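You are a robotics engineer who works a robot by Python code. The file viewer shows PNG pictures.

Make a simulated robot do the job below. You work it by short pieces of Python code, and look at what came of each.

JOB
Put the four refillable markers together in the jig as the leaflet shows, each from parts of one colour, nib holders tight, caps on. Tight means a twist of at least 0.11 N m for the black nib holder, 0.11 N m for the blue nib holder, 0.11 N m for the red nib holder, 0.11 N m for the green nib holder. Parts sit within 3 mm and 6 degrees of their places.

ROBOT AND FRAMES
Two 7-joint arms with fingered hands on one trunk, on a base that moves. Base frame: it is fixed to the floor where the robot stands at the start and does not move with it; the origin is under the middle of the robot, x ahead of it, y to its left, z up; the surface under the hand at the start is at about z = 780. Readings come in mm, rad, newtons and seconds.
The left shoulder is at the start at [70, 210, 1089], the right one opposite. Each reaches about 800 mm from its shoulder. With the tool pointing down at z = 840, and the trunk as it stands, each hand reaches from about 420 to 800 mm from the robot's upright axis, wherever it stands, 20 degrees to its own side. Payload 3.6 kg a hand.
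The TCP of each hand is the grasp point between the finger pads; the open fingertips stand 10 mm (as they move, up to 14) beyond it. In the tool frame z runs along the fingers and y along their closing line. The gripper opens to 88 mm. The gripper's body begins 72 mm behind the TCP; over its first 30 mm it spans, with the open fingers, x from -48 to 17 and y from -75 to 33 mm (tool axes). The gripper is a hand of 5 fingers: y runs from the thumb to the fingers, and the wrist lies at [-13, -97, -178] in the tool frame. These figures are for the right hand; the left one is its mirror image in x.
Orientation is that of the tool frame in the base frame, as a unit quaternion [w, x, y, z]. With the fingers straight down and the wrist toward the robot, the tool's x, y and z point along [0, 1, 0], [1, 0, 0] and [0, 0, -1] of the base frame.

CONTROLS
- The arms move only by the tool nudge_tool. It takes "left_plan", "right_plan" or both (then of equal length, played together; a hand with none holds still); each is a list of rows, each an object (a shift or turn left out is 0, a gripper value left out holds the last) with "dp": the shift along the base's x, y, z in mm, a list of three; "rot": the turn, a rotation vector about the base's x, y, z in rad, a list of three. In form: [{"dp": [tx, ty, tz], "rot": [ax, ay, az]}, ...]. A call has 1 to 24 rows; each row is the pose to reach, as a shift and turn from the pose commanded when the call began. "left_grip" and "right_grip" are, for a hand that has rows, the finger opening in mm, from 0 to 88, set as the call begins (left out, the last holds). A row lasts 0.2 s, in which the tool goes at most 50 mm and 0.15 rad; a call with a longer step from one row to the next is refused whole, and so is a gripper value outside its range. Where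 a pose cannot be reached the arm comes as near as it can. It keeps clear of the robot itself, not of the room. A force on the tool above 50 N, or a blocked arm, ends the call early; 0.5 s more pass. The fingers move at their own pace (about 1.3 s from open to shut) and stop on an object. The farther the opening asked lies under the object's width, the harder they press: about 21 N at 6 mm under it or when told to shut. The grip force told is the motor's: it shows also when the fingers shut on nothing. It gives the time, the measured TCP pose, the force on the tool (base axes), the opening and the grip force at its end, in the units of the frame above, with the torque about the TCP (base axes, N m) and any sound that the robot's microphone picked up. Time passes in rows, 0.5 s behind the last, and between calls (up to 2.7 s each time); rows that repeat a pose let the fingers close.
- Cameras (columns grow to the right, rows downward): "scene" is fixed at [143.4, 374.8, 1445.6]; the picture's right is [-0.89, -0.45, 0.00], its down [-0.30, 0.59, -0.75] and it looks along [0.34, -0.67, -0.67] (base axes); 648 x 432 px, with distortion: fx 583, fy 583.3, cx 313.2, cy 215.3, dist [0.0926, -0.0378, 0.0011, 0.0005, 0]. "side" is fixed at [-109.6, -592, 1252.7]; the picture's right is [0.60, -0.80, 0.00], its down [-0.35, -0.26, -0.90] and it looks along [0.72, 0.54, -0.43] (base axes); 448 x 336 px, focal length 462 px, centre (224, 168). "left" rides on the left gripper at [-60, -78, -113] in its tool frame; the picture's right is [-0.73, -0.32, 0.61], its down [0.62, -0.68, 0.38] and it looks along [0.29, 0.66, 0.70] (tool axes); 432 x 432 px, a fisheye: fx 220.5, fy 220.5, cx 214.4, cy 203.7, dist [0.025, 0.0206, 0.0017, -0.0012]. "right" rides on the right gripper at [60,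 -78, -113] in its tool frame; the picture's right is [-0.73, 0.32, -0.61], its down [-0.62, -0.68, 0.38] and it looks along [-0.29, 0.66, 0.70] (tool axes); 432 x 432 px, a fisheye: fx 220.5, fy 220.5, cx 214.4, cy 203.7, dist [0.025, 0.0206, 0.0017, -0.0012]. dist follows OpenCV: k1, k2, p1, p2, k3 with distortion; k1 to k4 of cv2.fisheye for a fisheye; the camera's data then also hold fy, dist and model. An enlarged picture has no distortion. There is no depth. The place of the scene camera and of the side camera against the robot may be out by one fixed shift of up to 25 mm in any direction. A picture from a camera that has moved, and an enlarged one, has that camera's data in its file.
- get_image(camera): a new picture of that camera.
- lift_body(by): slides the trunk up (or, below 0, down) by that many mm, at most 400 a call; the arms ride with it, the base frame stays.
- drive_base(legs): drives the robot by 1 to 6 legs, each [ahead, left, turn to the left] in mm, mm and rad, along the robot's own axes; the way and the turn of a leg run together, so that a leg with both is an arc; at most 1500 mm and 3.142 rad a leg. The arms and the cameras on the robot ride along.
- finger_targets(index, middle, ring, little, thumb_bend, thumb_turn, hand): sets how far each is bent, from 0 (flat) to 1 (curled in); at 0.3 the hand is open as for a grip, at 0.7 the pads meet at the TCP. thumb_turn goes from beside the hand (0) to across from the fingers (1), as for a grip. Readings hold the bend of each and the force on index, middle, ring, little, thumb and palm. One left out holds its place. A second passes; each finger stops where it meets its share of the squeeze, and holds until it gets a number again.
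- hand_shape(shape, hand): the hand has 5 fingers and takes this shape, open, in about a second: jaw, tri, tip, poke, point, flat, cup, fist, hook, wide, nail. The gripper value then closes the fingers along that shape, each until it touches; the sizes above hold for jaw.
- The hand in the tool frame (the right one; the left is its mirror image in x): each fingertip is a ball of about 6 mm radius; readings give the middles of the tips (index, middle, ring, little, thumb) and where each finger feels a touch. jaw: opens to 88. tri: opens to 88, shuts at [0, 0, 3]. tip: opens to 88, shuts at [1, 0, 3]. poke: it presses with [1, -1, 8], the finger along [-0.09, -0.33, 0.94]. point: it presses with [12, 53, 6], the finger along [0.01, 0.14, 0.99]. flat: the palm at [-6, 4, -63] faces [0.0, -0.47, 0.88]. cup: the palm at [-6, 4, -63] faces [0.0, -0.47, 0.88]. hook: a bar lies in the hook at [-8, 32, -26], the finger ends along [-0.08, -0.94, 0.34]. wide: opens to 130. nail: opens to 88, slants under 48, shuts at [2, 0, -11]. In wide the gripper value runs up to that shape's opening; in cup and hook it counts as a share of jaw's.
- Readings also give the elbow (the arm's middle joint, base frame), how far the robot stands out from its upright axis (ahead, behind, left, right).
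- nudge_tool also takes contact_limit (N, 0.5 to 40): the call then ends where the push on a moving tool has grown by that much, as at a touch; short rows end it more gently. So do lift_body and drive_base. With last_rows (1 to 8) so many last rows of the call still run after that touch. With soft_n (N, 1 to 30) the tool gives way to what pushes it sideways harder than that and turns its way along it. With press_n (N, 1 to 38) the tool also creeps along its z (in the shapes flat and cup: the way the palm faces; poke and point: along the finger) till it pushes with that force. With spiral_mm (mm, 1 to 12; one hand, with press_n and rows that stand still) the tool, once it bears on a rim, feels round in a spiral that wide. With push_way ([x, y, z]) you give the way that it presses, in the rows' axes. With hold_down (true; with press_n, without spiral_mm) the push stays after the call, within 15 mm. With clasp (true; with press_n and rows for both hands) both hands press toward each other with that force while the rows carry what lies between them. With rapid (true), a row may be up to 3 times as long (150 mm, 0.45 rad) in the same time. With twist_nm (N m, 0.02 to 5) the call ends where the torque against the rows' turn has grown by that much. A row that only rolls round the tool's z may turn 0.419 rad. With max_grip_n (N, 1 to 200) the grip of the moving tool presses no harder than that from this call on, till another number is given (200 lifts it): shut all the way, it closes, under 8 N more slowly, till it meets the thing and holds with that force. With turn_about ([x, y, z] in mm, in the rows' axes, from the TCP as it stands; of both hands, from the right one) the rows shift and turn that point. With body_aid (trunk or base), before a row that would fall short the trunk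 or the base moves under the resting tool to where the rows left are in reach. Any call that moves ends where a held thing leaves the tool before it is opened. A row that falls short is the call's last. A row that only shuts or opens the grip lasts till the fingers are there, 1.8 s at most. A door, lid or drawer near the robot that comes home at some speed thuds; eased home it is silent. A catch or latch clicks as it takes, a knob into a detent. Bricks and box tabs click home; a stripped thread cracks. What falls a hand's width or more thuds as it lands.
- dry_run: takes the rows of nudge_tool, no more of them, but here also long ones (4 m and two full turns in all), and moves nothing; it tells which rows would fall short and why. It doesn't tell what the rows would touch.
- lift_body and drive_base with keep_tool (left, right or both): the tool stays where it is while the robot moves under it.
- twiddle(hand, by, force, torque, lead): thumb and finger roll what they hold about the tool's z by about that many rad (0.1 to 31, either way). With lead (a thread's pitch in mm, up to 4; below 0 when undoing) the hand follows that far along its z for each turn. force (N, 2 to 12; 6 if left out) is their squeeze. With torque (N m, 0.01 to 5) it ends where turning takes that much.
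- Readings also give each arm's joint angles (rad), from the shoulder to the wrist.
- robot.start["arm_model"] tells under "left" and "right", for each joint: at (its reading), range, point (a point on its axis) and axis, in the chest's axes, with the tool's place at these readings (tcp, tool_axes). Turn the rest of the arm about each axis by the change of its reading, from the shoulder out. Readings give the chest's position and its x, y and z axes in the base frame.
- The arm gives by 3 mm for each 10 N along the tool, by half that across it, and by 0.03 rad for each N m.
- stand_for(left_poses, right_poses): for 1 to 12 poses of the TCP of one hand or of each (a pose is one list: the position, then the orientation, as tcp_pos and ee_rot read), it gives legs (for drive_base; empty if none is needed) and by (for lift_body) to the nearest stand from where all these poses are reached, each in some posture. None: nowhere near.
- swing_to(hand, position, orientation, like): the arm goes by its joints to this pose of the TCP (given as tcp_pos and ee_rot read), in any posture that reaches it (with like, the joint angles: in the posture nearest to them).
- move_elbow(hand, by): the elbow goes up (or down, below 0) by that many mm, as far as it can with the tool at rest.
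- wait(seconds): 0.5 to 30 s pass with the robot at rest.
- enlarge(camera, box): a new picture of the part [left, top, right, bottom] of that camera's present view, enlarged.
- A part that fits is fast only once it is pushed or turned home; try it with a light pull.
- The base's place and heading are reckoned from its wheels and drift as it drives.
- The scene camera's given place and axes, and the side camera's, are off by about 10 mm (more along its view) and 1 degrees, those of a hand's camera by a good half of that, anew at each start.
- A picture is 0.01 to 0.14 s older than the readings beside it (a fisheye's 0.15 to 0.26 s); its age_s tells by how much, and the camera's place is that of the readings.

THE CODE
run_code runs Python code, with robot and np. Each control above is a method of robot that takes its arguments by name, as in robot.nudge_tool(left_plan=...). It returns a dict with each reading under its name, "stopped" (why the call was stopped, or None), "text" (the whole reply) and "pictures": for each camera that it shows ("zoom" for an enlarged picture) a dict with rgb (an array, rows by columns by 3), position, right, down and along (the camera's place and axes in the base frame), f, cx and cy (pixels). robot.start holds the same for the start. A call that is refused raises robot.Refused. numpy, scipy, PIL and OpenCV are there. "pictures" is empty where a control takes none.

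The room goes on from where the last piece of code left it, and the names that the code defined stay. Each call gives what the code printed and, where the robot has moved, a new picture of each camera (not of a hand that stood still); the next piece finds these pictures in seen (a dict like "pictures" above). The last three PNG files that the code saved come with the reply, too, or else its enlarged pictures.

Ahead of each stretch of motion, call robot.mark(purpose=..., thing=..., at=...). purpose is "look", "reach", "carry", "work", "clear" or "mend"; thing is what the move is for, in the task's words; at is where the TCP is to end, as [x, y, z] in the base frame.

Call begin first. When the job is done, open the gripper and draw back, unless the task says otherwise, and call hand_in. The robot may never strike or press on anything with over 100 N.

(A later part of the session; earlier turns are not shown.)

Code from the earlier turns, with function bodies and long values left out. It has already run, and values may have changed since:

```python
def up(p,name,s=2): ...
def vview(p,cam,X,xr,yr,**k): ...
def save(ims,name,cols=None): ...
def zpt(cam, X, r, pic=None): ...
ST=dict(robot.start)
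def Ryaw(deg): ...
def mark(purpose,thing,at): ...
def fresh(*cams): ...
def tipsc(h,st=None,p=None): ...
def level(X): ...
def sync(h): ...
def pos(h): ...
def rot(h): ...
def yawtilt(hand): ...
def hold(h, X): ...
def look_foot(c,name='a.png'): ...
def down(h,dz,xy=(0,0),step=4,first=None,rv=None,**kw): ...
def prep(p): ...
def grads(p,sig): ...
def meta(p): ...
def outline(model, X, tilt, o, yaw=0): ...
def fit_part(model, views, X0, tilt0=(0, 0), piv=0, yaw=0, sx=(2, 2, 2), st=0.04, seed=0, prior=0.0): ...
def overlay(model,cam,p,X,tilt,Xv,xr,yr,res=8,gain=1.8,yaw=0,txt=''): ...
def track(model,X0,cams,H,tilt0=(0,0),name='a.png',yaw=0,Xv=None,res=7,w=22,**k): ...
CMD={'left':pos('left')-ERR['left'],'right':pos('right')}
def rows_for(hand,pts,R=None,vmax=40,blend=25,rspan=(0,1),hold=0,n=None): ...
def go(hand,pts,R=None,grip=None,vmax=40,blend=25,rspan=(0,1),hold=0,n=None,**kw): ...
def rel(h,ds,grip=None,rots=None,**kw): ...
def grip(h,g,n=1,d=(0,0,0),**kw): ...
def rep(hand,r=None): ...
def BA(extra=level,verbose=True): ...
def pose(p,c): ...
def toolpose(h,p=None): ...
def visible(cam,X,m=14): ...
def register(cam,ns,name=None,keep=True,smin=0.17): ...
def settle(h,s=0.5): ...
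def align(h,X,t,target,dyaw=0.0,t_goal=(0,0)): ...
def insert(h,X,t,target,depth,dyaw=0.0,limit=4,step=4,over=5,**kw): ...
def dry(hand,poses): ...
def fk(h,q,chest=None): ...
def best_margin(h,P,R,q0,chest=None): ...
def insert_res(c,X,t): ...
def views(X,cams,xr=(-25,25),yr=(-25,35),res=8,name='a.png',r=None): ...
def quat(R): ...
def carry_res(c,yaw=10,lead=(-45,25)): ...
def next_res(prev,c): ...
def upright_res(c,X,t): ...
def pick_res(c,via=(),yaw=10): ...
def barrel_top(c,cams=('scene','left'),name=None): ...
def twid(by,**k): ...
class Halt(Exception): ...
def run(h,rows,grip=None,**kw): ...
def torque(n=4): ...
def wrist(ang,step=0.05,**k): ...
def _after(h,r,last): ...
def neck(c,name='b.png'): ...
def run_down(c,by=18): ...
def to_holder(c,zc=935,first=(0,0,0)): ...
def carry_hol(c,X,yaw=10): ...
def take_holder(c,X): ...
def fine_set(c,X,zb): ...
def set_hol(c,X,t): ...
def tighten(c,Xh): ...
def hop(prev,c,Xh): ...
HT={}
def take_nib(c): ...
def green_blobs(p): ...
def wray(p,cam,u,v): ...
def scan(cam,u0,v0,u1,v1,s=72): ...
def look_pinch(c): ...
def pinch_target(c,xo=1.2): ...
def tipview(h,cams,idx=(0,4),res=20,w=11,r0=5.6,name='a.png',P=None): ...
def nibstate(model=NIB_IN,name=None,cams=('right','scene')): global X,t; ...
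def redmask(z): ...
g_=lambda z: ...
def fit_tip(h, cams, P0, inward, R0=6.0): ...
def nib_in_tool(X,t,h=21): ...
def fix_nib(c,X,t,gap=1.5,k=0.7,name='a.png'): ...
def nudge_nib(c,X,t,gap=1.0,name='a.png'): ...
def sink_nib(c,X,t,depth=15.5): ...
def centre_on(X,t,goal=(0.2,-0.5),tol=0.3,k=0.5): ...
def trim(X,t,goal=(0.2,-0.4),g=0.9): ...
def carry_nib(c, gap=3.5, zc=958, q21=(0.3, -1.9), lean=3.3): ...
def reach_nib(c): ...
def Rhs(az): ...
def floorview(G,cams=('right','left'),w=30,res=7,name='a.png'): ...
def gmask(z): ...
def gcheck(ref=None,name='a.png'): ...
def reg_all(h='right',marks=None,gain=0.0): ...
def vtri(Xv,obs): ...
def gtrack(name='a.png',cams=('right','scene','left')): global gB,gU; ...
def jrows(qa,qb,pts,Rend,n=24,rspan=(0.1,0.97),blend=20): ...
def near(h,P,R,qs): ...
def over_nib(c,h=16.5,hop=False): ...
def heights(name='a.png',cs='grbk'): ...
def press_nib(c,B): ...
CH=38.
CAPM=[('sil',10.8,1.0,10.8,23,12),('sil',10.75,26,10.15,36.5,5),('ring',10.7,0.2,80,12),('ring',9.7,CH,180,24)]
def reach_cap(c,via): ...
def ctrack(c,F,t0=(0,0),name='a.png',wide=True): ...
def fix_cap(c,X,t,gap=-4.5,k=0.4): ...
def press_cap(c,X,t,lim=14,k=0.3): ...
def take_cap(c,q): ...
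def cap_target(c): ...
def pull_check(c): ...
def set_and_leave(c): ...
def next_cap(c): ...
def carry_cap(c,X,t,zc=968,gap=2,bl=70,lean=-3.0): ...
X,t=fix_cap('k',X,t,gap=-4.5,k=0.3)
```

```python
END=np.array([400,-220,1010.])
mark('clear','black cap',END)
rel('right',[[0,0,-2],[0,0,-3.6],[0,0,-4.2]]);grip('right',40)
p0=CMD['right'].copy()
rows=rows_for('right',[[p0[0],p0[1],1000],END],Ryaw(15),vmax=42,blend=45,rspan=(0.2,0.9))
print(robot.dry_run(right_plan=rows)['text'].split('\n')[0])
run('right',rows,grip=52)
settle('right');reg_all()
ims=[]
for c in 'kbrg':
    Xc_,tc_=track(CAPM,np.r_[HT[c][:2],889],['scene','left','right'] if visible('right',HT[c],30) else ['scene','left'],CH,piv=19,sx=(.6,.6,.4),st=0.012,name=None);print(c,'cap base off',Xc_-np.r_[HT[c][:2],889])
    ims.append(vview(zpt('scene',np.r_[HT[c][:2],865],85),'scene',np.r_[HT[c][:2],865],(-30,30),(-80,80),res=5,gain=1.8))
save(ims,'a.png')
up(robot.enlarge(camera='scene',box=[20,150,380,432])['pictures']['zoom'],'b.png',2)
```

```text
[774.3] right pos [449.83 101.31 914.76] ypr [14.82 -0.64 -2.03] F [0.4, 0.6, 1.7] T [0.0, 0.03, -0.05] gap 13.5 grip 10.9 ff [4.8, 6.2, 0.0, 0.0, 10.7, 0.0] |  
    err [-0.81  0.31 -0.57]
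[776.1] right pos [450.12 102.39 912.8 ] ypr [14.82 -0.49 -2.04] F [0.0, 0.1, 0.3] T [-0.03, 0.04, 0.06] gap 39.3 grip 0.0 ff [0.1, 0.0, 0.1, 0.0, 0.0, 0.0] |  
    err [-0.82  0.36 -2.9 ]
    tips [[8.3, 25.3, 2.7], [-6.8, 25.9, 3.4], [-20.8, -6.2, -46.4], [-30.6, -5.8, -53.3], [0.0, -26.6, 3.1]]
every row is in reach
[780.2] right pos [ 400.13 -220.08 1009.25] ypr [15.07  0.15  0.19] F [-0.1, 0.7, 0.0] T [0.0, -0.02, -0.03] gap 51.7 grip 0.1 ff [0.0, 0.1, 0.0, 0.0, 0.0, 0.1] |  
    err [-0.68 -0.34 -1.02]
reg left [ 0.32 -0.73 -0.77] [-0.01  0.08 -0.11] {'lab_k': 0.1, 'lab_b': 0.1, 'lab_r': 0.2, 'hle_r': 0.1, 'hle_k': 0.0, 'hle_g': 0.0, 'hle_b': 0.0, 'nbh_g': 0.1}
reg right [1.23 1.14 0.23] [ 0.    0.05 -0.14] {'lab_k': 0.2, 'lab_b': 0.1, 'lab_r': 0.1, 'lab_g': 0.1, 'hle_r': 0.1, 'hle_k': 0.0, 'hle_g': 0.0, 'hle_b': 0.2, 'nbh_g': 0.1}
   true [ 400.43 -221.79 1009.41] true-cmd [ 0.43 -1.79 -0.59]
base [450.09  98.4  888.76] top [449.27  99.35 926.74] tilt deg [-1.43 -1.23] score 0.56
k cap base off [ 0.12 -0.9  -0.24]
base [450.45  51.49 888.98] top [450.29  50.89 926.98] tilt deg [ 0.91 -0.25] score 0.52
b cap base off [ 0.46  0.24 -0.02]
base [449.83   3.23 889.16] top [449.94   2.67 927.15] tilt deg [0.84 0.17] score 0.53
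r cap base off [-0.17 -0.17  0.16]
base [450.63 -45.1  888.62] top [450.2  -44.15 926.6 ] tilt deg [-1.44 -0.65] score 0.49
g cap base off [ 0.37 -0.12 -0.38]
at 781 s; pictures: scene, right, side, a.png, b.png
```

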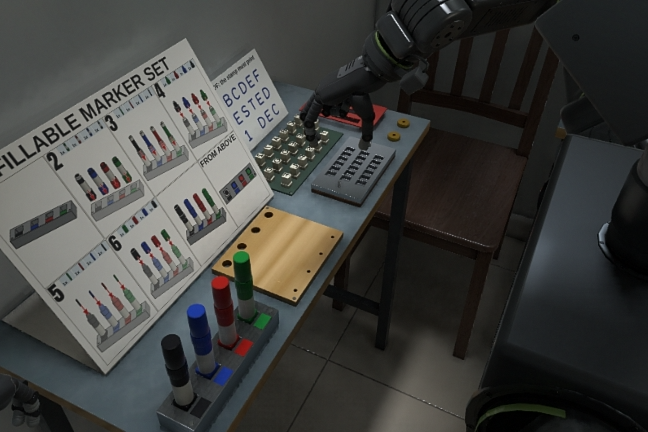

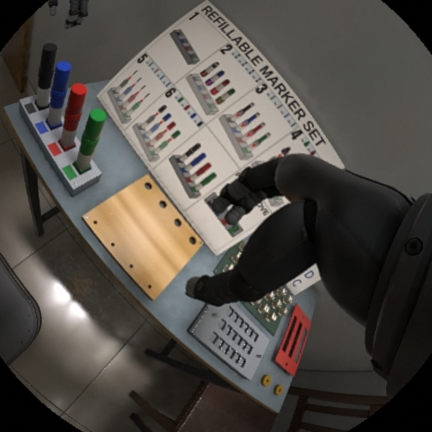

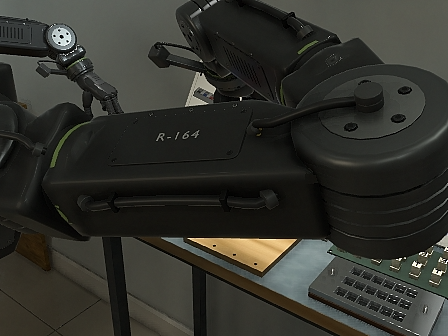

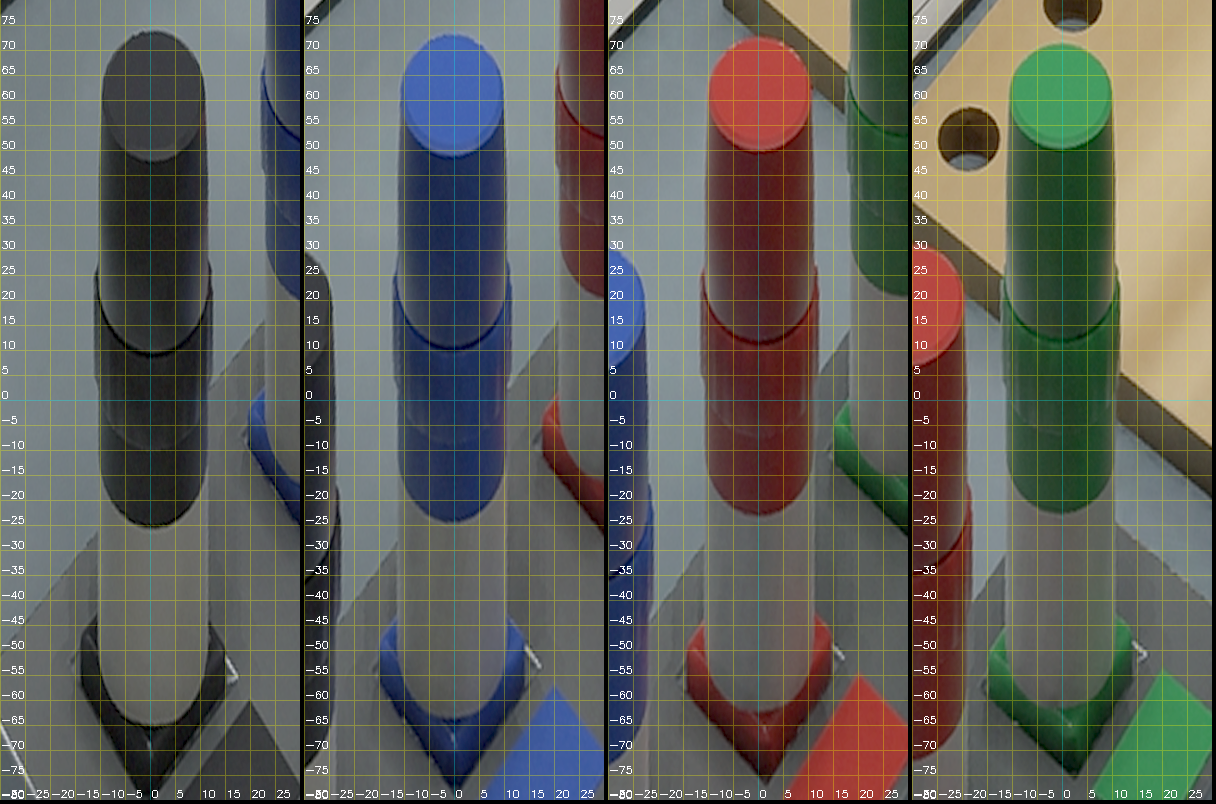

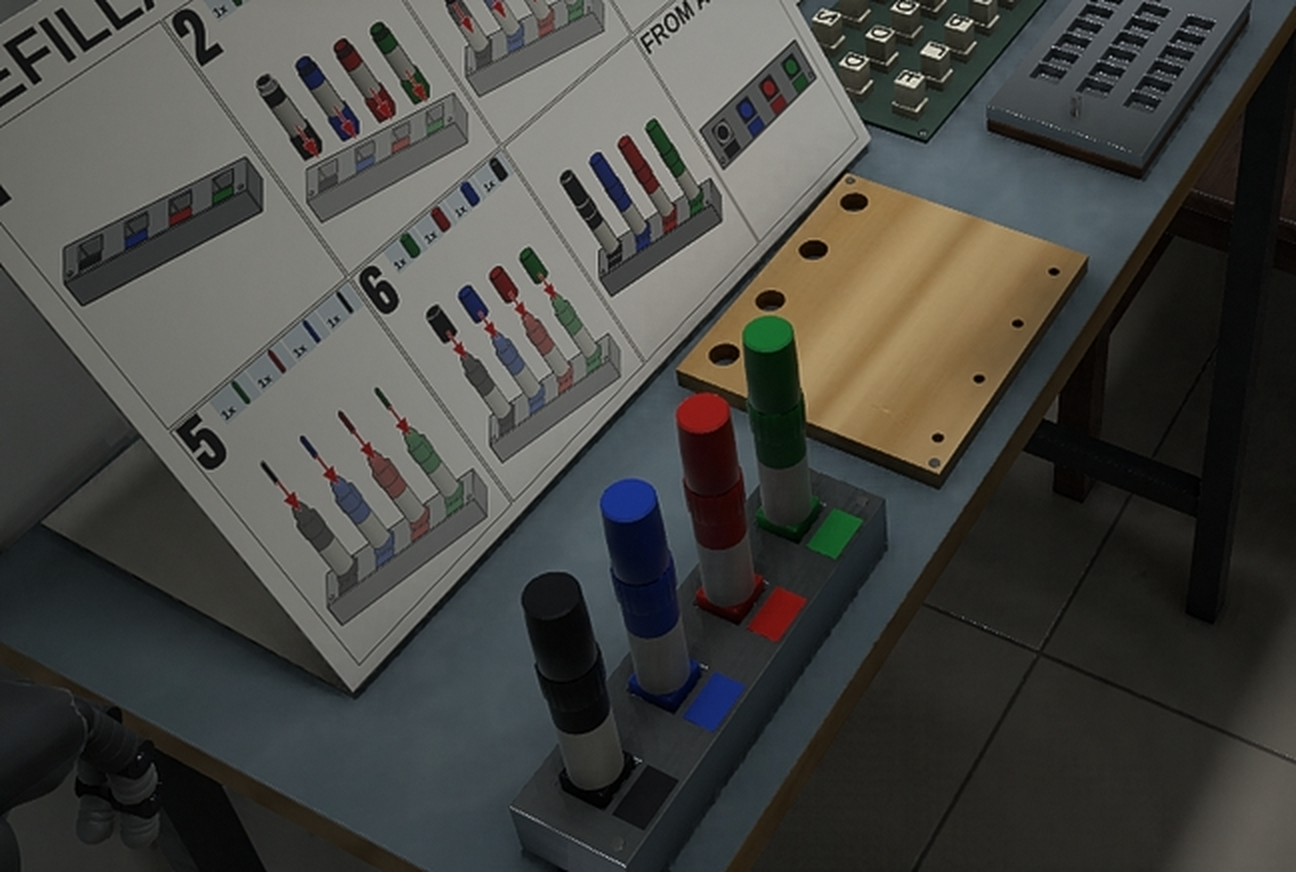

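Request:
hand_in()

```text
Handed in.
```

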